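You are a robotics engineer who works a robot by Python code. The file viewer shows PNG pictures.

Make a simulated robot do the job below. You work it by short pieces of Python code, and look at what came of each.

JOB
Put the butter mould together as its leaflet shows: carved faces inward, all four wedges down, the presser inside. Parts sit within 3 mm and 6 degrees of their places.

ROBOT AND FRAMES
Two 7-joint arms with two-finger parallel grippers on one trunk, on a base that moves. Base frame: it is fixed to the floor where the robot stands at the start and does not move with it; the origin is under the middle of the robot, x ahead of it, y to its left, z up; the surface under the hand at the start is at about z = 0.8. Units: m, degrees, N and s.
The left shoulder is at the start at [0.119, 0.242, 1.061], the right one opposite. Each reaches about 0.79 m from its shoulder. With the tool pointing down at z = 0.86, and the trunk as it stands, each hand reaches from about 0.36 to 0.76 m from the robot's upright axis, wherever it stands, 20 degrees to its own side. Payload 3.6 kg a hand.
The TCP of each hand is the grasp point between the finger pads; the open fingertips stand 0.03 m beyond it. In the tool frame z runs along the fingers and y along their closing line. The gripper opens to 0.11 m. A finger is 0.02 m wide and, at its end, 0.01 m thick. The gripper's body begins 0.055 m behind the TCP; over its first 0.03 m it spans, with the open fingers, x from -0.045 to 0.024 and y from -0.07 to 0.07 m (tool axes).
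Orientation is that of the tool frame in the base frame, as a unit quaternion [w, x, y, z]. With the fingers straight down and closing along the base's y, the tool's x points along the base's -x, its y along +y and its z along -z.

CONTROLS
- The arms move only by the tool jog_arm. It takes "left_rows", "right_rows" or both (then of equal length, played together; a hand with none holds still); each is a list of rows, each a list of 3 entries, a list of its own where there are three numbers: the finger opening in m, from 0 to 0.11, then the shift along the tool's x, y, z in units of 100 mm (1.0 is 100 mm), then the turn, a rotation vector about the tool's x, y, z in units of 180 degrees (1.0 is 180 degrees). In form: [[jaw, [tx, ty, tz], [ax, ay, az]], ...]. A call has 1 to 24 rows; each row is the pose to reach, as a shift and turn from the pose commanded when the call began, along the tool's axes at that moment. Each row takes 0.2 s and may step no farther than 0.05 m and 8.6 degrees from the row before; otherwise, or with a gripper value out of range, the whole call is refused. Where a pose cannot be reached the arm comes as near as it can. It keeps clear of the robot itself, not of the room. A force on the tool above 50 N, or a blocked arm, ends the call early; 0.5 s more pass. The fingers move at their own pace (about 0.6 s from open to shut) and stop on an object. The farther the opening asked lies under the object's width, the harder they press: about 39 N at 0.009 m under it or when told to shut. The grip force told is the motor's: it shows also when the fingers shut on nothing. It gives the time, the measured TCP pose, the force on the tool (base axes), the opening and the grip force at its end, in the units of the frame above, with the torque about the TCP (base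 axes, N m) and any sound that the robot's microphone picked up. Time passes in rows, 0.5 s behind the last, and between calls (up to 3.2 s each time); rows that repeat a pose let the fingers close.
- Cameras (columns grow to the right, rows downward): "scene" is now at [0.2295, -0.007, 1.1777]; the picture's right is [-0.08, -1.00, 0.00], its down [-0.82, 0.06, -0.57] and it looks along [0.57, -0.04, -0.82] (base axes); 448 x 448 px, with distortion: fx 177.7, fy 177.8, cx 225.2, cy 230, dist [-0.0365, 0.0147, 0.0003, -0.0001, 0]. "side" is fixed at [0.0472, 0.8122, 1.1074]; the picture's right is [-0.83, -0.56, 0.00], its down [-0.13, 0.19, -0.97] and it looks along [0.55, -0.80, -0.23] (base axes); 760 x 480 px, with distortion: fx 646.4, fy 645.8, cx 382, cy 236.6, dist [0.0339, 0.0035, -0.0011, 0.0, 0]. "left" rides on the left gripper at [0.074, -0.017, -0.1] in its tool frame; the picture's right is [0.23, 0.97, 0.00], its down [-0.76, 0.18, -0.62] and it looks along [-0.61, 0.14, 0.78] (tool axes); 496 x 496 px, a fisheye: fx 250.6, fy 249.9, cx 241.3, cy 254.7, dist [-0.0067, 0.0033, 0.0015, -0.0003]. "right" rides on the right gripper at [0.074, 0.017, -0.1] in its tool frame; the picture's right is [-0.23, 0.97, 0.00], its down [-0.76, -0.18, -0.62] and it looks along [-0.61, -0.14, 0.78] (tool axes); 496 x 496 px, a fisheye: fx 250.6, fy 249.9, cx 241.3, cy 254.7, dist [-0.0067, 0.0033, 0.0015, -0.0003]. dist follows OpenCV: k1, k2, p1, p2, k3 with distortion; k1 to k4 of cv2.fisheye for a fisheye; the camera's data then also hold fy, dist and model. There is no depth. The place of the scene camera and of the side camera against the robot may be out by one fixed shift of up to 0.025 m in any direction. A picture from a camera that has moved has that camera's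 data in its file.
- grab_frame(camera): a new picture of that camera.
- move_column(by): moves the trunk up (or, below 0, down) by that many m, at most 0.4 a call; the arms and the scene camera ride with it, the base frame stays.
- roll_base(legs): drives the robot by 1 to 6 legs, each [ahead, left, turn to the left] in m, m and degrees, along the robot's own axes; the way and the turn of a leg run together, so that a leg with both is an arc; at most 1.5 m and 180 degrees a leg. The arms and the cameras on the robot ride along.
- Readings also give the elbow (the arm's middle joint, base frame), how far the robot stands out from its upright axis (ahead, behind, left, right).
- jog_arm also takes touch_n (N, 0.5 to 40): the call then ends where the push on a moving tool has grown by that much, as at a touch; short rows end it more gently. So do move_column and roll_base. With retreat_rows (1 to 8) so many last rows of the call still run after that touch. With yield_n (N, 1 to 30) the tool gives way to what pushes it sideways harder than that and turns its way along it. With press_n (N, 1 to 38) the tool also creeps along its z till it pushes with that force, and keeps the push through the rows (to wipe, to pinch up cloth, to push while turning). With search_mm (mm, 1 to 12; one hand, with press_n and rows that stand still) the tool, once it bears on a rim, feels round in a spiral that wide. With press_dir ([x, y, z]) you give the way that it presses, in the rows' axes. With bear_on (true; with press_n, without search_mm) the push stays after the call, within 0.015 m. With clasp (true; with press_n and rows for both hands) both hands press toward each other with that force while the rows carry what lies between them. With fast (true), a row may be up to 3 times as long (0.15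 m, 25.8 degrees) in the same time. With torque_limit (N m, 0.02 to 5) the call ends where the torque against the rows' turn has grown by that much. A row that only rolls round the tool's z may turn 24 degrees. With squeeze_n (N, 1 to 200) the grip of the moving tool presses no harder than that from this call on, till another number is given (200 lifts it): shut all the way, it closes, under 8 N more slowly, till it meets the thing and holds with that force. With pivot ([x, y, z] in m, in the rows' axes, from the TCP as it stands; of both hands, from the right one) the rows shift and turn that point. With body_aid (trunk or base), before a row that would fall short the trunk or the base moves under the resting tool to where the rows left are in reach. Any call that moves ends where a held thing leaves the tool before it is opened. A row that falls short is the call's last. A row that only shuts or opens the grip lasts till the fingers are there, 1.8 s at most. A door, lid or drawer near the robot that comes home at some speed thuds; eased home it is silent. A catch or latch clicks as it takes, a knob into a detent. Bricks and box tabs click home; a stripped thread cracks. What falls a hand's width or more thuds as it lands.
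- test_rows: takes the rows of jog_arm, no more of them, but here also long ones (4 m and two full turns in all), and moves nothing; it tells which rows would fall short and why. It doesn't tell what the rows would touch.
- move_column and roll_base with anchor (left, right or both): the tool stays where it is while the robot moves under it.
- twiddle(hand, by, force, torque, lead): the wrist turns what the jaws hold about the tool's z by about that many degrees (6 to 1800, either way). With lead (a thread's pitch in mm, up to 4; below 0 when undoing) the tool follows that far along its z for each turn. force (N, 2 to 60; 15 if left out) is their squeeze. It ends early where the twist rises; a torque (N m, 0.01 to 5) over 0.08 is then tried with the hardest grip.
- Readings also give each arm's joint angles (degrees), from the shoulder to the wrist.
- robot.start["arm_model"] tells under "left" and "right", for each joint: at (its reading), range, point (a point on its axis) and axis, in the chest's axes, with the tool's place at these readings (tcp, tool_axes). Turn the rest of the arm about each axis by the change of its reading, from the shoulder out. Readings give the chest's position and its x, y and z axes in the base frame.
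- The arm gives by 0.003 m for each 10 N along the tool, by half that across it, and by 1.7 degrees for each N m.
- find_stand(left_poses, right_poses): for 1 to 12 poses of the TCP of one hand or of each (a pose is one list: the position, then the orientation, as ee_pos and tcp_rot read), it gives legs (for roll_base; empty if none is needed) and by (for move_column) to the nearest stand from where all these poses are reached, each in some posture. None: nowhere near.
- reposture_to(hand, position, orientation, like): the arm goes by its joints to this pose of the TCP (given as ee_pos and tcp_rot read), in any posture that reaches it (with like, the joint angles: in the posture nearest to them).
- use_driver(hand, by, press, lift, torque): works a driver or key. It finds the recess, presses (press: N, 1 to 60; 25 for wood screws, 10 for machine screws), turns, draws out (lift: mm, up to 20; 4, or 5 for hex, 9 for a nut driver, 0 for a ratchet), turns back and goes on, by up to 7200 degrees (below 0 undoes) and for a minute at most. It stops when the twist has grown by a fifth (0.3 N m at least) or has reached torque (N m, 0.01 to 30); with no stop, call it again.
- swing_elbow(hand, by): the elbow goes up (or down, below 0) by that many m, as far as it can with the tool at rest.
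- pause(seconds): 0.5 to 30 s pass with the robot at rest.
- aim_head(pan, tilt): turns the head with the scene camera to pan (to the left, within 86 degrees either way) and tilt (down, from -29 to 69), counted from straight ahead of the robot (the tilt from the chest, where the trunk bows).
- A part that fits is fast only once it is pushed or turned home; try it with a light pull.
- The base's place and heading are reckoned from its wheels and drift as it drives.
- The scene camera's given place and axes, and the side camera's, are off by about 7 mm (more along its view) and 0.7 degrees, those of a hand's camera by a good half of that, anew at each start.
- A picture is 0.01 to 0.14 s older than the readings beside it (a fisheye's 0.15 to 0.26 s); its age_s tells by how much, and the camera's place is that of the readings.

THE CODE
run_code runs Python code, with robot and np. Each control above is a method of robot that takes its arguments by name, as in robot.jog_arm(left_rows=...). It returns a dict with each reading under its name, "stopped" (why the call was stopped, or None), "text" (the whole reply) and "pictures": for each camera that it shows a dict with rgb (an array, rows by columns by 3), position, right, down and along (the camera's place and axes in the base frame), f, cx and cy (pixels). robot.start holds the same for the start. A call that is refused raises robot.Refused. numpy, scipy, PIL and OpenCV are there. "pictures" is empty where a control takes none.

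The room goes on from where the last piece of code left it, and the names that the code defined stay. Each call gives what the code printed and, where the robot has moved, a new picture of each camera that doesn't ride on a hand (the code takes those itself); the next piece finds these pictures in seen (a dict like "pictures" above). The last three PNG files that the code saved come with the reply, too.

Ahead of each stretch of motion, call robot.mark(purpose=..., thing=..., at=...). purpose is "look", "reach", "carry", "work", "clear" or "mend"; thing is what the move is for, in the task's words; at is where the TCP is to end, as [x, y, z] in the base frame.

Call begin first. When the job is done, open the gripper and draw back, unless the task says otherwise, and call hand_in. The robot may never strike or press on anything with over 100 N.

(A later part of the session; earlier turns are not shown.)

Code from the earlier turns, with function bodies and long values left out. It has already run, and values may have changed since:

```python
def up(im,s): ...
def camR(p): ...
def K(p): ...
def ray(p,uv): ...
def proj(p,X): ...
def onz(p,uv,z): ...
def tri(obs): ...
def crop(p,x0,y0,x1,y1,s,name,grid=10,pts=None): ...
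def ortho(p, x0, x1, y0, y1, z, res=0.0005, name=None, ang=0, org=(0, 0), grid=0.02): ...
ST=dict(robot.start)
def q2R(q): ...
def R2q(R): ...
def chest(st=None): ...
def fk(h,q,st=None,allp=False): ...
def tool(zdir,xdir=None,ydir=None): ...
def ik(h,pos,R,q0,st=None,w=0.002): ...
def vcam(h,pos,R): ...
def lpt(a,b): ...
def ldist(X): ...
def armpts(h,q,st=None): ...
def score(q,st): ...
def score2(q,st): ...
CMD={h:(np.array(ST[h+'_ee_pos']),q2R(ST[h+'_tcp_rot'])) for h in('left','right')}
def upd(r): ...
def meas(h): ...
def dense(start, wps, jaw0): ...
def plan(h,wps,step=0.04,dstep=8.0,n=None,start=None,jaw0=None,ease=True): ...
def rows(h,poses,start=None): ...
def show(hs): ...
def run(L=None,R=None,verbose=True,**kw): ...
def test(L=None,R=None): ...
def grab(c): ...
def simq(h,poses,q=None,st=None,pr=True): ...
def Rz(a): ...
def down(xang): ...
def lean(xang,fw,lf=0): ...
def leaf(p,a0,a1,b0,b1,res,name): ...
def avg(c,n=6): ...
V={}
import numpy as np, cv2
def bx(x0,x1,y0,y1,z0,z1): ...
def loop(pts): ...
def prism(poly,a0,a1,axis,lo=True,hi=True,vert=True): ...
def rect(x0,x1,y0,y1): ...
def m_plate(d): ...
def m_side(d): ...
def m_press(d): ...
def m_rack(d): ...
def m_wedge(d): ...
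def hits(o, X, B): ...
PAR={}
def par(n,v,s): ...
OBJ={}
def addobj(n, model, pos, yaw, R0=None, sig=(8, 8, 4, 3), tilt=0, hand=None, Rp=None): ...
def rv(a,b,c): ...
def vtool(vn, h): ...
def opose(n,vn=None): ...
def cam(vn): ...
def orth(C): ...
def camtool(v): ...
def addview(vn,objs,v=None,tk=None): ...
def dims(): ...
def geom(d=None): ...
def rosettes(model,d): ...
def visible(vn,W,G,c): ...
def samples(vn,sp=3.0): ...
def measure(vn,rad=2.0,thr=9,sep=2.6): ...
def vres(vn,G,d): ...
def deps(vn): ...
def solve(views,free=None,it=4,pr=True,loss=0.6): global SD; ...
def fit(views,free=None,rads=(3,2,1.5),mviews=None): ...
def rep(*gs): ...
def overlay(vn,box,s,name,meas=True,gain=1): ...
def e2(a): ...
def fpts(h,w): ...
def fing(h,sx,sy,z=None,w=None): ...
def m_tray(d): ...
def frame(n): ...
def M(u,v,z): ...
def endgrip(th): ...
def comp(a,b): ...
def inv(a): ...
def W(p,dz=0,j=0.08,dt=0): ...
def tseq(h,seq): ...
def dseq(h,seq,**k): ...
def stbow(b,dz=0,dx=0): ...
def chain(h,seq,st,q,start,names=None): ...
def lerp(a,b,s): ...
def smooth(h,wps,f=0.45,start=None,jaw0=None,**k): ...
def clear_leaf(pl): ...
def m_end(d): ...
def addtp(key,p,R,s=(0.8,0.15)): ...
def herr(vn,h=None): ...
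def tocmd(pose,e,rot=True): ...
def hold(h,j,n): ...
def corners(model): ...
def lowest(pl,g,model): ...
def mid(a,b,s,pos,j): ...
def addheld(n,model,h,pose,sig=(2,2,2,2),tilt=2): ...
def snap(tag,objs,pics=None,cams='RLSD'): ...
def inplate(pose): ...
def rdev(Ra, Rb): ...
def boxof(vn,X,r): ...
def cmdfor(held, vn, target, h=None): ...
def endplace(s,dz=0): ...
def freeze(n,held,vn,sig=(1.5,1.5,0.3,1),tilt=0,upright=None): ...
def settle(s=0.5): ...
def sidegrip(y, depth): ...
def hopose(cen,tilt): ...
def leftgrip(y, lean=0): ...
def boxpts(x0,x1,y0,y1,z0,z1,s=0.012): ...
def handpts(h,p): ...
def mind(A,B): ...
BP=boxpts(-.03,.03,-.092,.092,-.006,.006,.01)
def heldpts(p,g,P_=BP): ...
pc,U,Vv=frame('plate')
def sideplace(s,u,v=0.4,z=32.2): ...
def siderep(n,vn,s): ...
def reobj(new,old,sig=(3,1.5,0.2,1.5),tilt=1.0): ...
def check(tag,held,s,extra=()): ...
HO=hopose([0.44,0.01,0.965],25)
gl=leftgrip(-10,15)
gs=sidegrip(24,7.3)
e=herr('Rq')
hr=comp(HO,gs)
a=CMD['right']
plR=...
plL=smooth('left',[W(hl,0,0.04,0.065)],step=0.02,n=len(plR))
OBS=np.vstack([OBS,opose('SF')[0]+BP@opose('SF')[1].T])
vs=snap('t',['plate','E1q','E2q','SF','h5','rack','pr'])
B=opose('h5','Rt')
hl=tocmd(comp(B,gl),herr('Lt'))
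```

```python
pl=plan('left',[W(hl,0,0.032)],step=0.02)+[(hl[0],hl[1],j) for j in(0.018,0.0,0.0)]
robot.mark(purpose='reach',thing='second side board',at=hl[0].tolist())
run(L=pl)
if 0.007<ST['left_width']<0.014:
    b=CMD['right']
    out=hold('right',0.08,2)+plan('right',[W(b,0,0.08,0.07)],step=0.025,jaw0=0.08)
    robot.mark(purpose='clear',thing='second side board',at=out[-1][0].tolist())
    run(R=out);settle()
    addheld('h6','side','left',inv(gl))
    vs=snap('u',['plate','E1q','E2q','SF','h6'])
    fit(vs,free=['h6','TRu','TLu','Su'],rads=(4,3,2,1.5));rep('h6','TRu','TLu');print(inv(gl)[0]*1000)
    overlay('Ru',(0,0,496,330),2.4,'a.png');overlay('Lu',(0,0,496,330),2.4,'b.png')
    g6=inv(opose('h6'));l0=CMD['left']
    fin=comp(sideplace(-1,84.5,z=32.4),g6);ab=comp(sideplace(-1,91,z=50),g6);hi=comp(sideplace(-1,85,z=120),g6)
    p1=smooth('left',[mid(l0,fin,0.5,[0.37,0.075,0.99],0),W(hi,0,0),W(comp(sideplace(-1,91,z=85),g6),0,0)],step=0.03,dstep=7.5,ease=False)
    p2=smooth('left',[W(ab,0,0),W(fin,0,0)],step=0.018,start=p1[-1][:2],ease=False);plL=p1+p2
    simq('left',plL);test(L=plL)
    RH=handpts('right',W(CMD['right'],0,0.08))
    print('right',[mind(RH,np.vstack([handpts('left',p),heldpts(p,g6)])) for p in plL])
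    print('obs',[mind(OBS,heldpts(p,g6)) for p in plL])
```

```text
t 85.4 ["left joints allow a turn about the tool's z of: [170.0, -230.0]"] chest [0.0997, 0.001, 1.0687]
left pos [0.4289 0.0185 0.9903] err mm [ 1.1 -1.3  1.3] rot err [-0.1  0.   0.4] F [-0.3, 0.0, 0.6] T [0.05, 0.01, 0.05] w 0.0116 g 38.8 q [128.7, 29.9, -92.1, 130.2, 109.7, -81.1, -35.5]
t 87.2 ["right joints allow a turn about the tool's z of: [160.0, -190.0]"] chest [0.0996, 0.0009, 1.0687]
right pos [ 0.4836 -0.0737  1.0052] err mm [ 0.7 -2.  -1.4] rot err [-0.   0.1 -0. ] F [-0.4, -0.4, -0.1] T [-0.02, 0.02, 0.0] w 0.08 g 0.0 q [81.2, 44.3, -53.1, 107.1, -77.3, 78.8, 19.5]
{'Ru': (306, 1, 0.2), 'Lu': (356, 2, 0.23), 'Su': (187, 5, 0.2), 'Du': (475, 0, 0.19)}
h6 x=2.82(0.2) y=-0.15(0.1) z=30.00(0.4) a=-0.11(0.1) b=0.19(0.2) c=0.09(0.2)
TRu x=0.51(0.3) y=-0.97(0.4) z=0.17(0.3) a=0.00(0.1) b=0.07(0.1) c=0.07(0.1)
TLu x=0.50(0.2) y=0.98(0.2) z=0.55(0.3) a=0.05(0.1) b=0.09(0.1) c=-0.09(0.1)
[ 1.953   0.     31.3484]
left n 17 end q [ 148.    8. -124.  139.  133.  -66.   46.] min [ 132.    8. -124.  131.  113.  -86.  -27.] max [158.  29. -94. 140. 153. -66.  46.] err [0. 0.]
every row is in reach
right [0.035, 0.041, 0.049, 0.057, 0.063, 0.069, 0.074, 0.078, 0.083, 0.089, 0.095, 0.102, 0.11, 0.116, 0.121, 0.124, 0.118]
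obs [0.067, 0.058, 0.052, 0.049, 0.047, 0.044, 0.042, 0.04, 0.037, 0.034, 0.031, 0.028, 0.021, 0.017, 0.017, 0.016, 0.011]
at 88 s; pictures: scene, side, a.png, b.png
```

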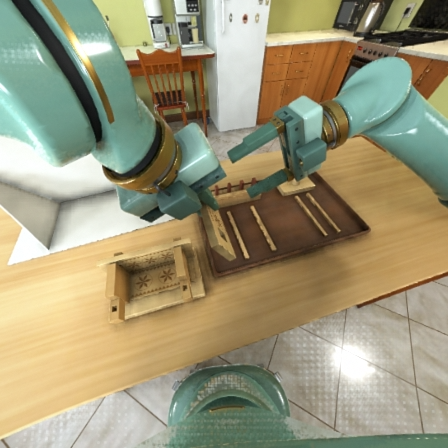

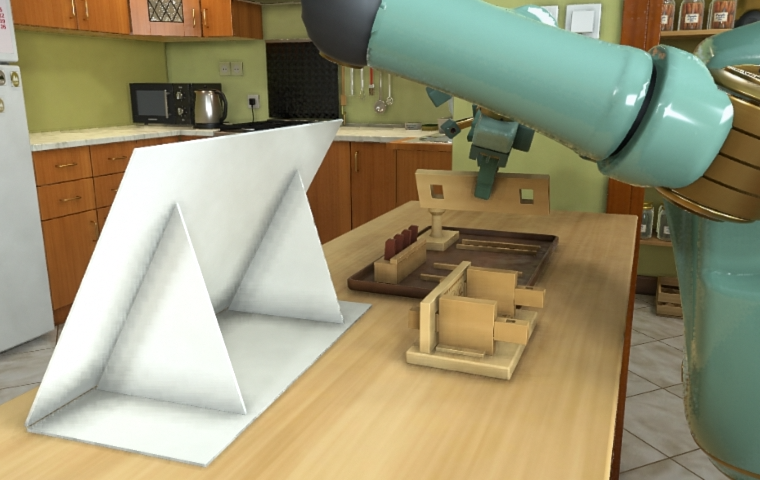

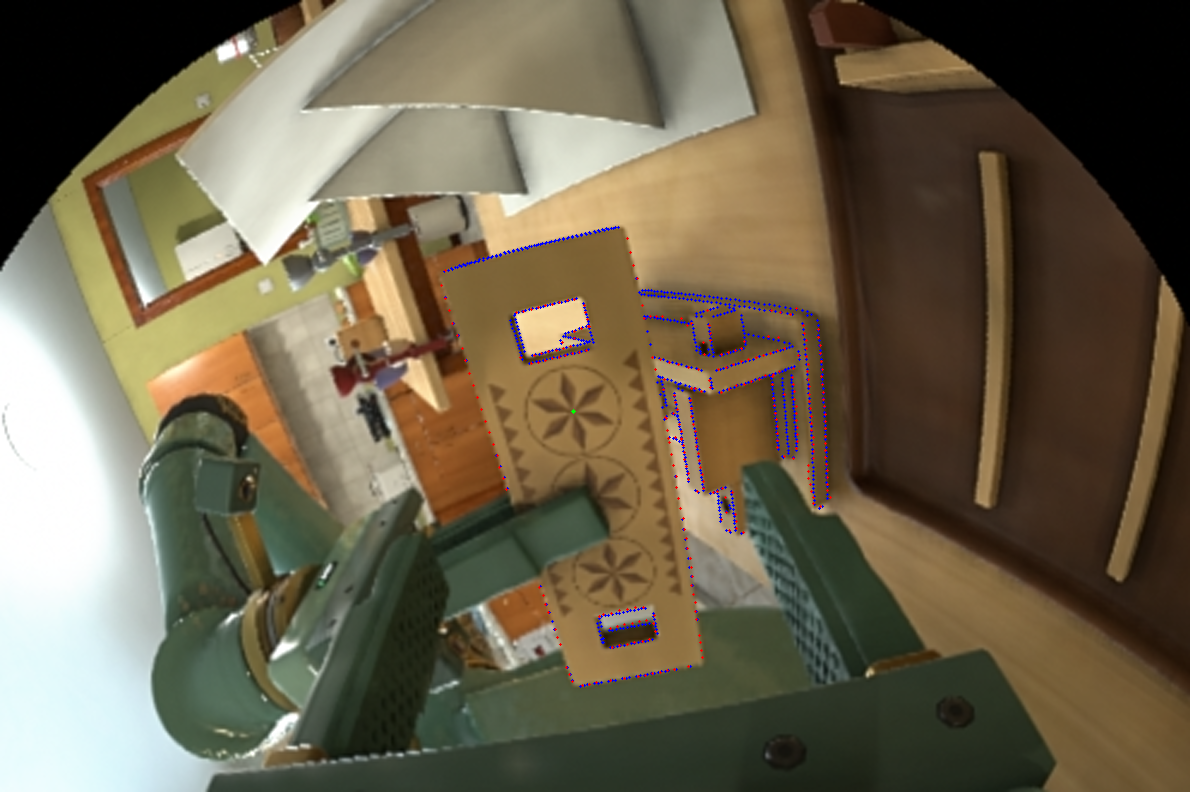

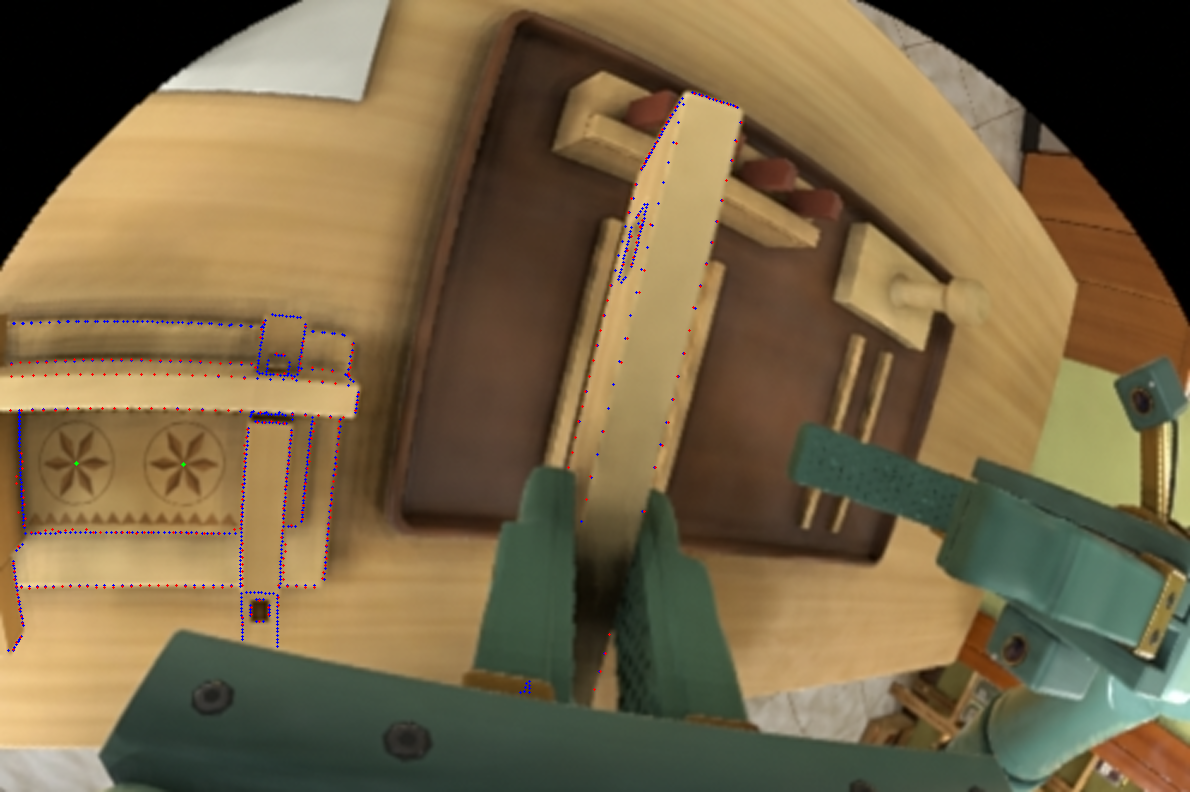

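```python
robot.mark(purpose='carry',thing='second side board',at=comp(sideplace(-1,37.3),g6)[0].tolist())
run(L=plL);settle()
vs=snap('v',['plate','E1q','E2q','SF','h6'])
fit(vs+['Ru','Lu','Du','Su'],free=['h6','TRv','TLv','Sv','TRu','TLu'],rads=(4,3,2,1.5),mviews=vs);rep('h6','TRv','TLv')
ENDS=['E1q','E2q']
def siderep(n,vn,s):
    hp=opose(n,vn);print('side',inplate(hp)[0].round(2),rdev(hp[1],sideplace(s,0)[1]).round(2))
    for k in(-1,1):
        m=inplate((hp[0]+hp[1]@np.array([0,-s*k*PAR['D.mC'],0])/1000,hp[1]))[0]
        t,R=opose(ENDS[0] if k>0 else ENDS[1]);y=R[:,1]*np.sign(R[:,1]@U)*s
        tp=inplate((t+y*PAR['D.tL']/2000,R))[0];print('  mortise-tenon tip',k,(m-tp).round(2))
siderep('h6','Lv',-1);print(herr('Lv')[0]*1000)
overlay('Lv',(120,0,496,320),3.4,'a.png');overlay('Rv',(230,100,400,270),6,'b.png');overlay('Dv',(400,250,590,400),6,'c.png')
```

```text
t 91.6 ["left joints allow a turn about the tool's z of: [240.0, -40.0]"] chest [0.1001, 0.0001, 1.0672]
left pos [0.2989 0.1062 0.8735] err mm [-0.2 -2.  -1.3] rot err [-0.2  0.3  0.3] F [-0.4, -0.4, -0.4] T [0.0, 0.0, -0.02] w 0.0116 g 38.8 q [142.4, 11.5, -119.4, 139.2, 132.5, -74.2, 51.8]
{'Rv': (295, 0, 0.17), 'Lv': (458, 5, 0.29), 'Sv': (63, 0, 0.23), 'Dv': (390, 0, 0.21), 'Ru': (306, 1, 0.19), 'Lu': (356, 2, 0.23), 'Du': (475, 0, 0.19), 'Su': (187, 5, 0.21)}
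h6 x=2.83(0.1) y=-0.17(0.1) z=29.82(0.3) a=-0.10(0.1) b=0.21(0.1) c=0.08(0.1)
TRv x=0.24(0.4) y=0.15(0.5) z=-0.70(0.5) a=-0.07(0.1) b=-0.01(0.1) c=-0.04(0.1)
TLv x=0.58(0.1) y=1.62(0.1) z=-0.32(0.2) a=0.11(0.1) b=0.03(0.1) c=0.15(0.1)
side [-83.65  -2.    32.17] [-0.08  0.42  0.06]
  mortise-tenon tip -1 [-12.99  -2.77   0.04]
  mortise-tenon tip 1 [-12.03  -1.63  -0.19]
[ 1.5543 -2.0361 -0.3918]
at 92 s; pictures: scene, side, a.png, b.png, c.png
```

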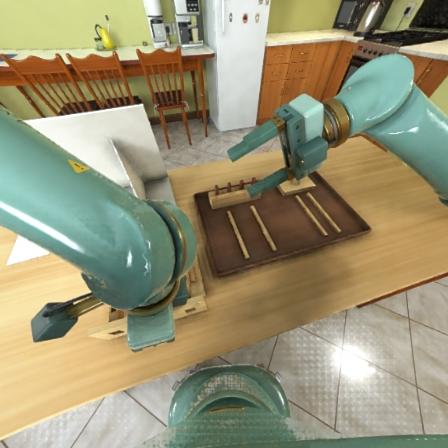

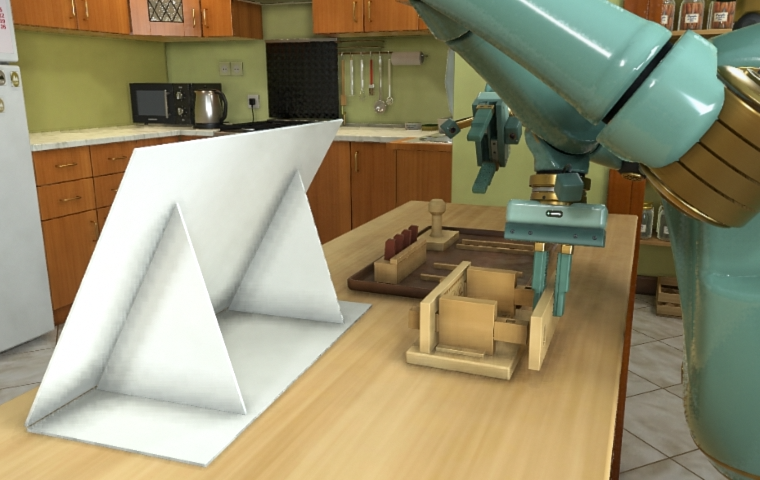

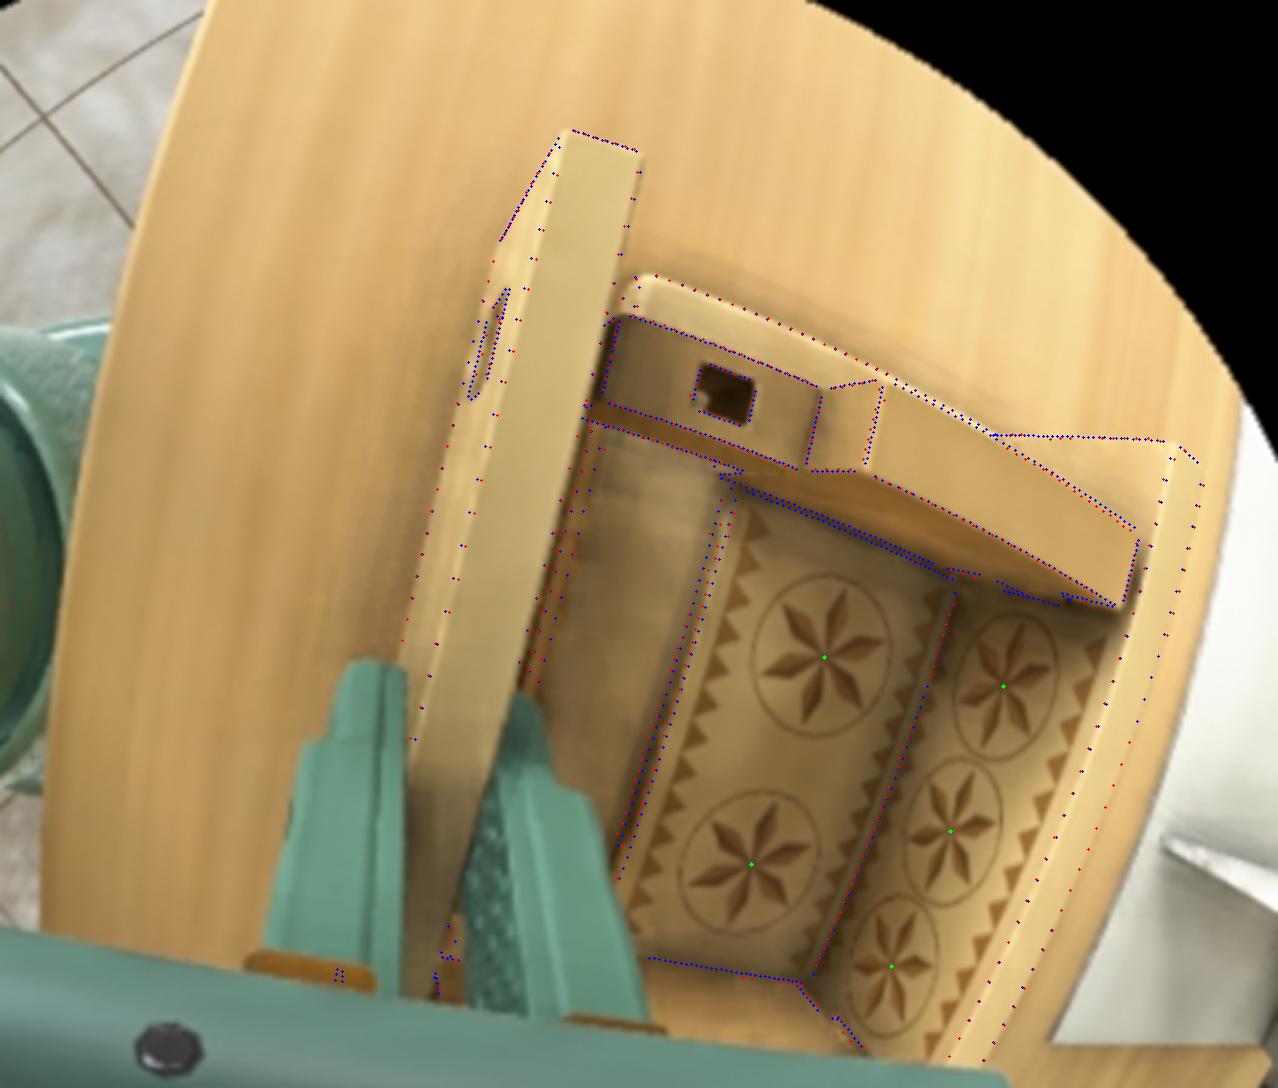

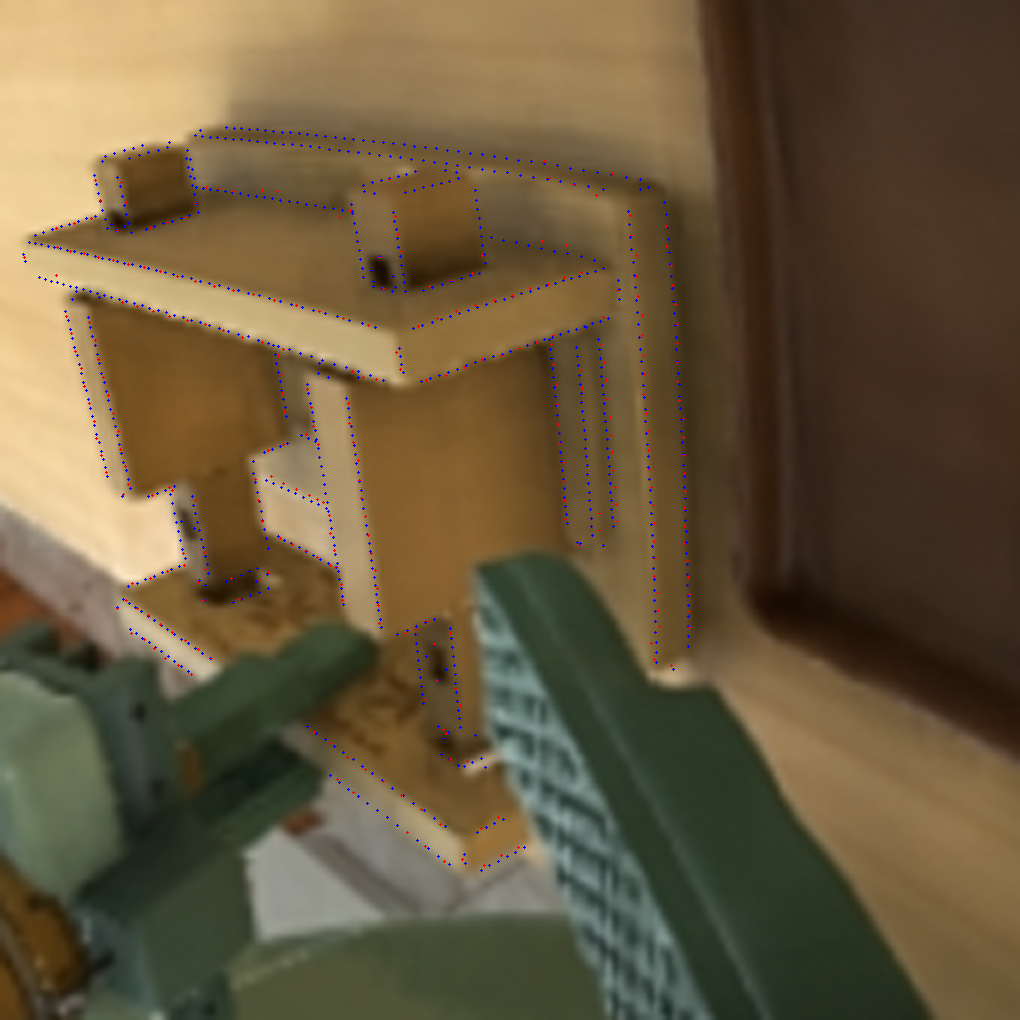

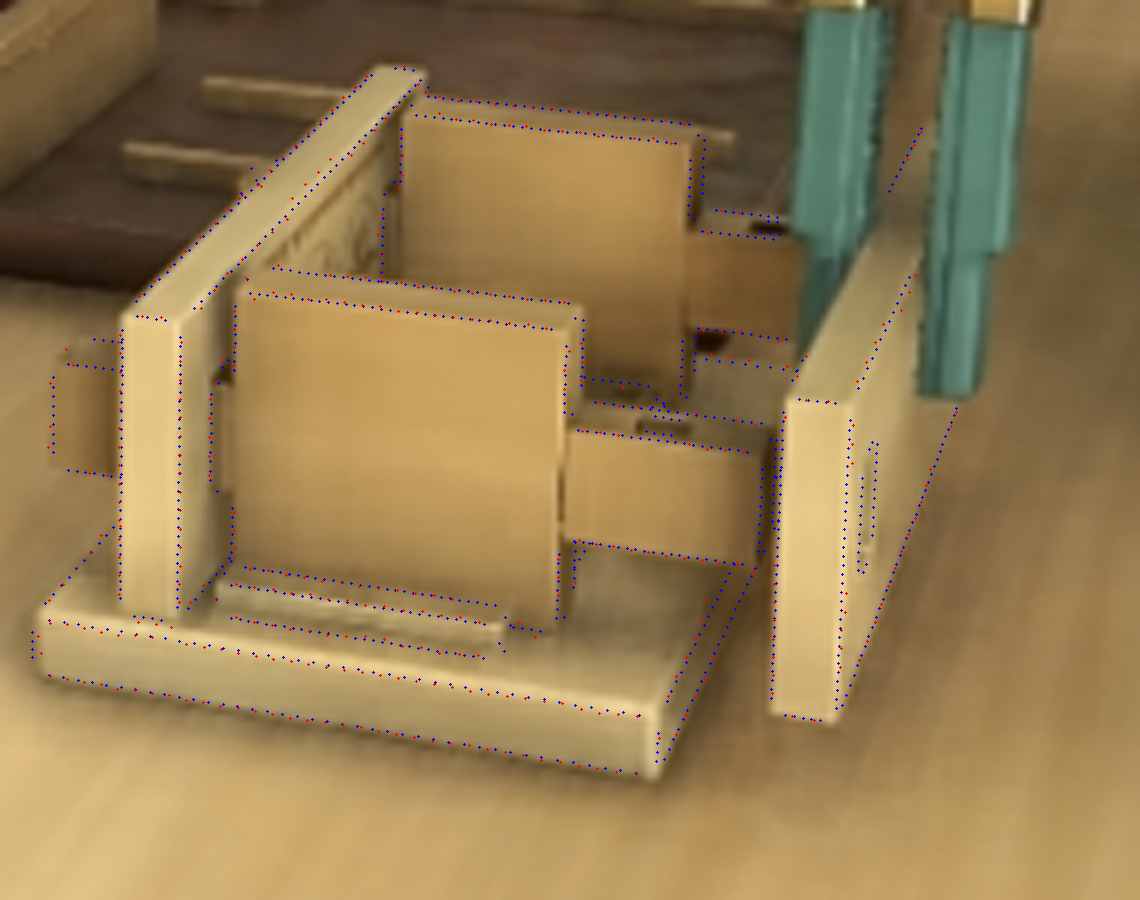

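```python
fit(vs+['Ru','Lu','Du','Su','Lt','Lq','Dq','Sq'],free=['h6','TRv','TLv','Sv','TRu','TLu','TLt','TLq','Sq','E1q','E2q','SF'],rads=(1.5,));siderep('h6','Lv',-1)
for n in ENDS: print(n,inplate(opose(n))[0],rdev(opose(n)[1],endplace(1)[1]))
p2=cmdfor('h6','Lv',sideplace(-1,79.3,v=0.25,z=32.3))
run(L=plan('left',[W(p2,0,0)],step=0.002,ease=False));settle()
vs=snap('w',['plate','E1q','E2q','SF','h6'])
fit(vs,free=['TRw','TLw','Sw'],rads=(3,2,1.5));siderep('h6','Lw',-1);print(herr('Lw')[0]*1000)
```

```text
{'Rv': (295, 0, 0.16), 'Lv': (458, 5, 0.26), 'Sv': (63, 0, 0.24), 'Dv': (390, 0, 0.22), 'Ru': (306, 1, 0.18), 'Lu': (357, 2, 0.22), 'Du': (475, 0, 0.2), 'Su': (187, 5, 0.22), 'Lt': (488, 2, 0.23), 'Lq': (470, 4, 0.2), 'Dq': (491, 2, 0.18), 'Sq': (220, 6, 0.2)}
side [-83.67  -1.91  32.22] [-0.14  0.41  0.07]
  mortise-tenon tip -1 [-13.08  -2.44   0.25]
  mortise-tenon tip 1 [-12.02  -1.71  -0.21]
E1q [-4.0025 63.2747 32.187 ] [-0.4257  0.0673  0.372 ]
E2q [ -2.7944 -62.5613  32.2016] [-0.3426 -0.0635 -0.0413]
t 93.0 ["left joints allow a turn about the tool's z of: [240.0, -40.0]"] chest [0.1002, 0.0004, 1.0672]
left pos [0.3038 0.1095 0.8735] err mm [ 1.1 -1.7 -1.3] rot err [-0.   0.1  0.3] F [0.5, 0.0, 0.5] T [-0.04, 0.02, 0.0] w 0.0116 g 39.3 q [142.8, 11.7, -119.8, 139.1, 132.5, -74.7, 51.7]
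{'Rw': (291, 0, 0.17), 'Lw': (408, 5, 0.26), 'Sw': (63, 0, 0.2), 'Dw': (397, 0, 0.21)}
side [-79.83  -0.05  33.19] [ 0.17 -0.23  0.04]
  mortise-tenon tip -1 [-9.27 -0.58  0.87]
  mortise-tenon tip 1 [-8.16  0.16  1.11]
[ 0.9464 -2.4673  0.5673]
at 93 s; pictures: scene, side
```

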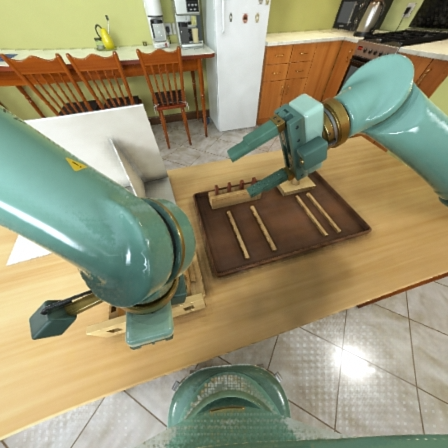

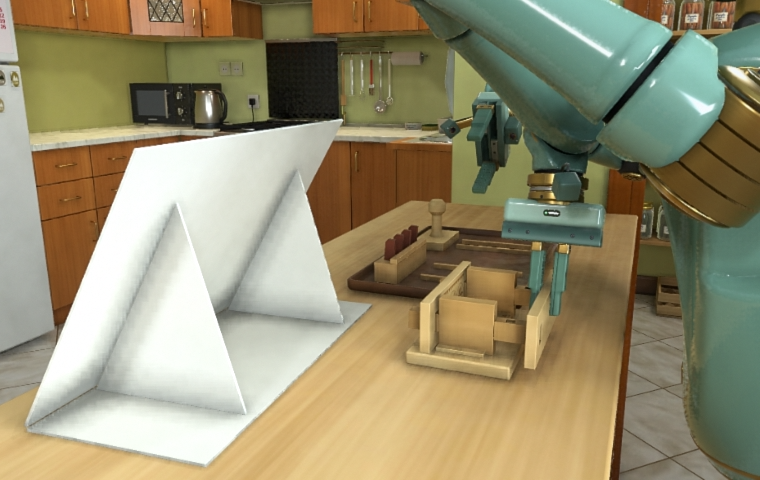

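```python
def tocmd_t(held,vn,target):
    # shift only: keep the commanded orientation
    h=OBJ[held]['hand'];cur=opose(held,vn)[0];return (V[vn]['cmd'][0]+target[0]-cur,V[vn]['cmd'][1])
p1=tocmd_t('h6','Lw',sideplace(-1,78.8,v=0.25,z=32.55));p2=tocmd_t('h6','Lw',sideplace(-1,71,v=0.25,z=32.55))
run(L=[W(p1,0,0)]+plan('left',[W(p2,0,0)],step=0.002,ease=False,start=p1),touch_n=4);settle()
def check(tag,held,s,extra=(),rads=(3,2,1.5)):
    global ENDS
    new=['E1'+tag,'E2'+tag];reobj(new[0],ENDS[0]);reobj(new[1],ENDS[1]);ENDS=new
    t,R=opose('plate');addobj('P'+tag,'plate',t*1000,PAR['plate.a'],sig=(2,2,0.01,1))
    reobj('SF'+tag,'SF',sig=(1.5,1.5,0.2,1),tilt=0.5)
    vs=snap(tag,['P'+tag,'SF'+tag,held]+new+list(extra))
    fit(vs,free=['TR'+tag,'TL'+tag,'S'+tag,'P'+tag,'SF'+tag]+new,rads=rads)
    for n in new: print(n,inplate(opose(n))[0].round(2),rdev(opose(n)[1],endplace(1)[1]).round(2))
    print('SF',inplate(opose('SF'+tag))[0].round(2),rdev(opose('SF'+tag)[1],sideplace(1,0)[1]).round(2))
    dp=inplate(opose('P'+tag))[0];print('plate',dp.round(2),PAR['P'+tag+'.a']);siderep(held,'L'+tag,s)
check('x','h6',-1,['rack'])
overlay('Lx',(120,0,496,320),3.4,'a.png');overlay('Dx',(400,250,590,400),6,'c.png')
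```

```text
t 94.9 ["left joints allow a turn about the tool's z of: [250.0, -50.0]"] chest [0.1002, 0.0002, 1.0672]
left pos [0.3115 0.1108 0.8743] err mm [ 0.3 -2.6  0.1] rot err [-0.   0.1  0.3] F [0.7, -0.9, -0.3] T [-0.01, 0.01, 0.02] w 0.0116 g 39.3 q [142.5, 12.7, -120.6, 138.2, 132.4, -75.5, 50.3]
{'Rx': (331, 0, 0.21), 'Lx': (370, 5, 0.27), 'Sx': (130, 0, 0.2), 'Dx': (440, 0, 0.22)}
E1x [-3.95 63.67 32.27] [-0.3  -0.01  0.06]
E2x [ -2.62 -62.31  32.2 ] [-0.39 -0.19  0.14]
SF [37.77  0.57 32.13] [ 0.02 -0.11  0.34]
plate [ 0.31  0.17 -0.  ] 12.735804977762703
side [-71.3    0.59  32.65] [ 0.12 -0.23  0.15]
  mortise-tenon tip -1 [-0.79  0.02  0.53]
  mortise-tenon tip 1 [0.21 0.04 0.53]
at 95 s; pictures: scene, side, a.png, c.png
```

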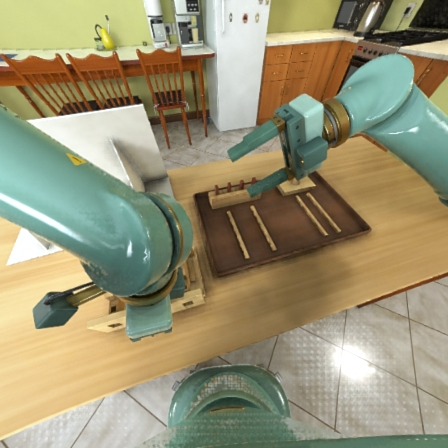

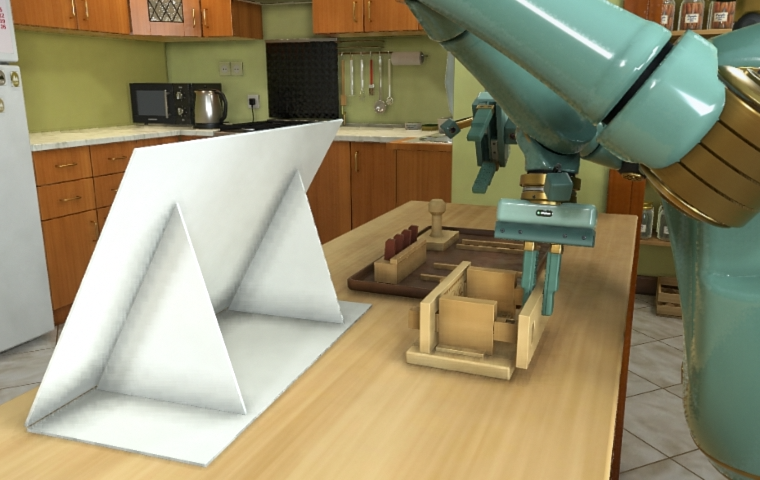

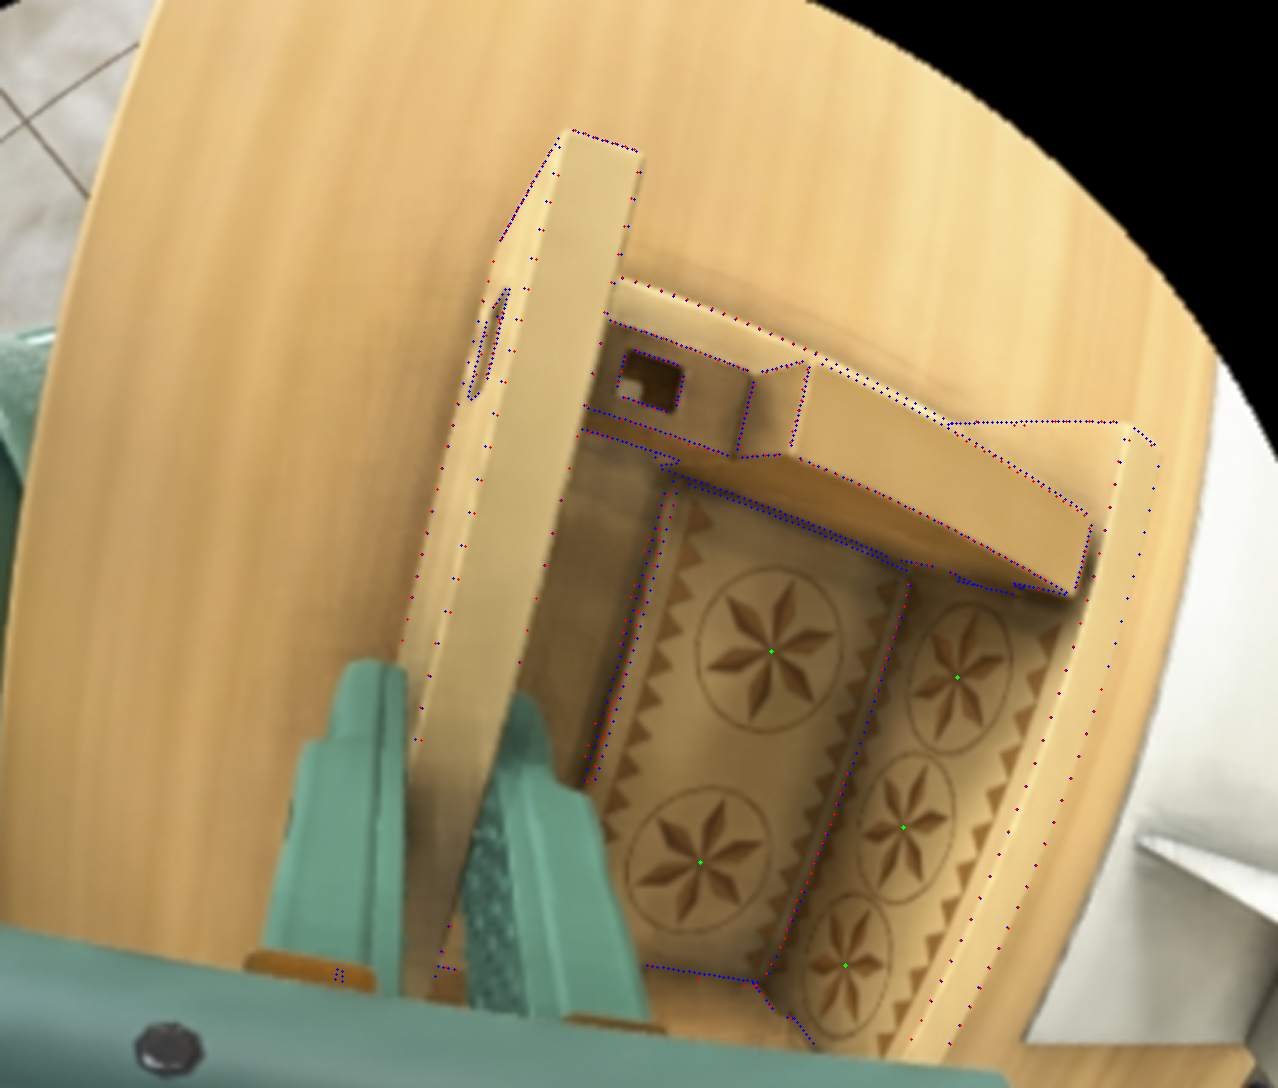

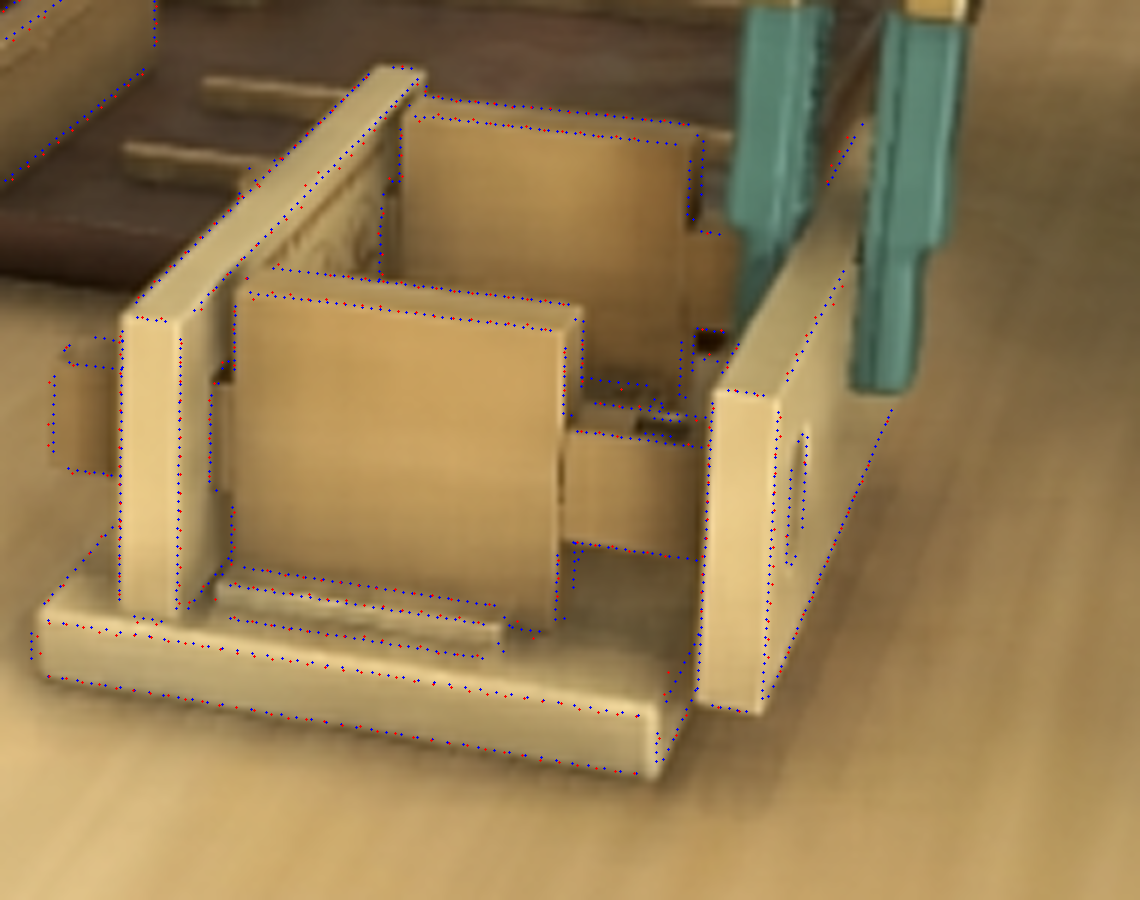

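```python
p2=tocmd_t('h6','Lx',sideplace(-1,58,v=0.55,z=32.55))
run(L=plan('left',[W(p2,0,0)],step=0.003,ease=False),touch_n=4);settle()
check('y','h6',-1,['rack'])
if np.abs(inplate(opose('Py'))[0]).max()<0.9 and inplate(opose('SFy'))[0][0]<38.6:
    p2=tocmd_t('h6','Ly',sideplace(-1,37.0,v=0.5,z=32.35))
    run(L=plan('left',[W(p2,0,0)],step=0.003,ease=True),touch_n=4);settle()
    for n in ENDS:
        u=inplate(opose(n))[0][0];PAR[n+'.x']-=u*U[0];PAR[n+'.y']-=u*U[1]
    check('z','h6',-1,['rack'])
    overlay('Lz',(120,0,496,320),3.4,'a.png');overlay('Dz',(400,250,590,400),6,'c.png');overlay('Rz',(230,100,400,270),6,'b.png')
```

```text
t 96.8 ["left joints allow a turn about the tool's z of: [280.0, -170.0]"] chest [0.0999, 0.0001, 1.0673]
left pos [0.3241 0.1148 0.8739] err mm [-0.1 -1.4 -0.2] rot err [-0.3  0.2  0.3] F [-2.4, -2.2, 1.1] T [-0.1, 0.03, -0.02] w 0.0116 g 39.2 q [142.0, 14.4, -121.6, 136.6, 132.4, -76.7, 47.8]
{'Ry': (306, 0, 0.21), 'Ly': (366, 4, 0.28), 'Sy': (132, 0, 0.2), 'Dy': (430, 0, 0.25)}
E1y [-3.43 63.56 32.31] [-0.32 -0.18 -0.28]
E2y [ -1.74 -62.41  32.23] [-0.55 -0.09 -0.18]
SF [38.4   0.7  32.13] [ 0.05 -0.1   0.51]
plate [ 1.09  0.22 -0.  ] 12.880821488317402
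side [-58.11   1.36  32.43] [ 0.02 -0.14  0.14]
  mortise-tenon tip -1 [11.51  0.52  0.28]
  mortise-tenon tip 1 [12.88  0.51  0.35]
at 97 s; pictures: scene, side
```

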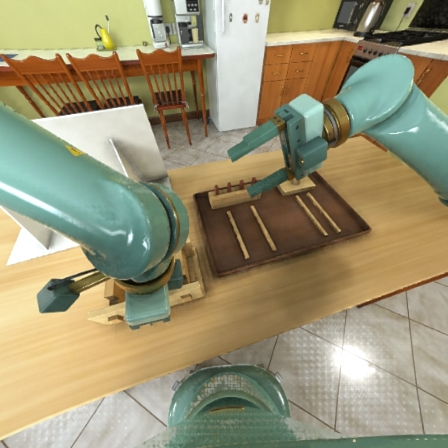

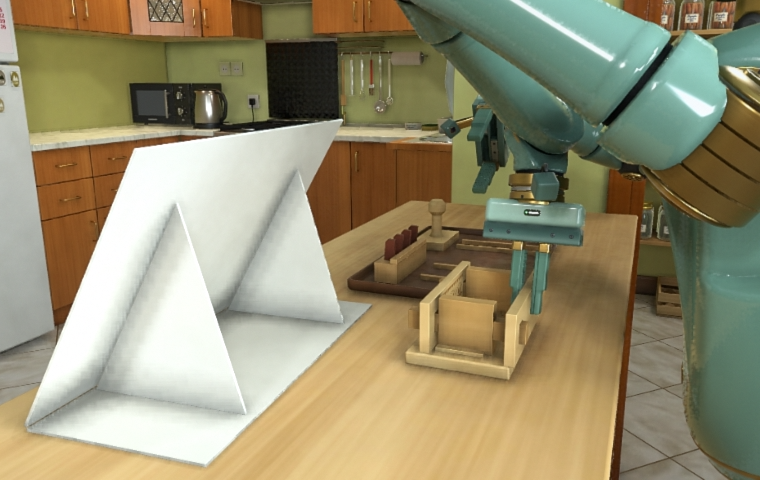

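```python
r=settle(1.0);F=np.array(r['left_mean force']);print(F,F@U,F@Vv,r['left_ft_torque'])
overlay('Ly',(120,0,496,320),3.4,'a.png');overlay('Dy',(400,250,590,400),6,'c.png',meas=False);crop(V['Dy'],470,300,550,390,12,'b.png')
```

```text
[-0.81 -0.65  1.3 ] -0.9325521899422861 -0.4571065663867087 [-0.06, 0.01, 0.01]
at 98 s; pictures: scene, side, a.png, c.png, b.png
```

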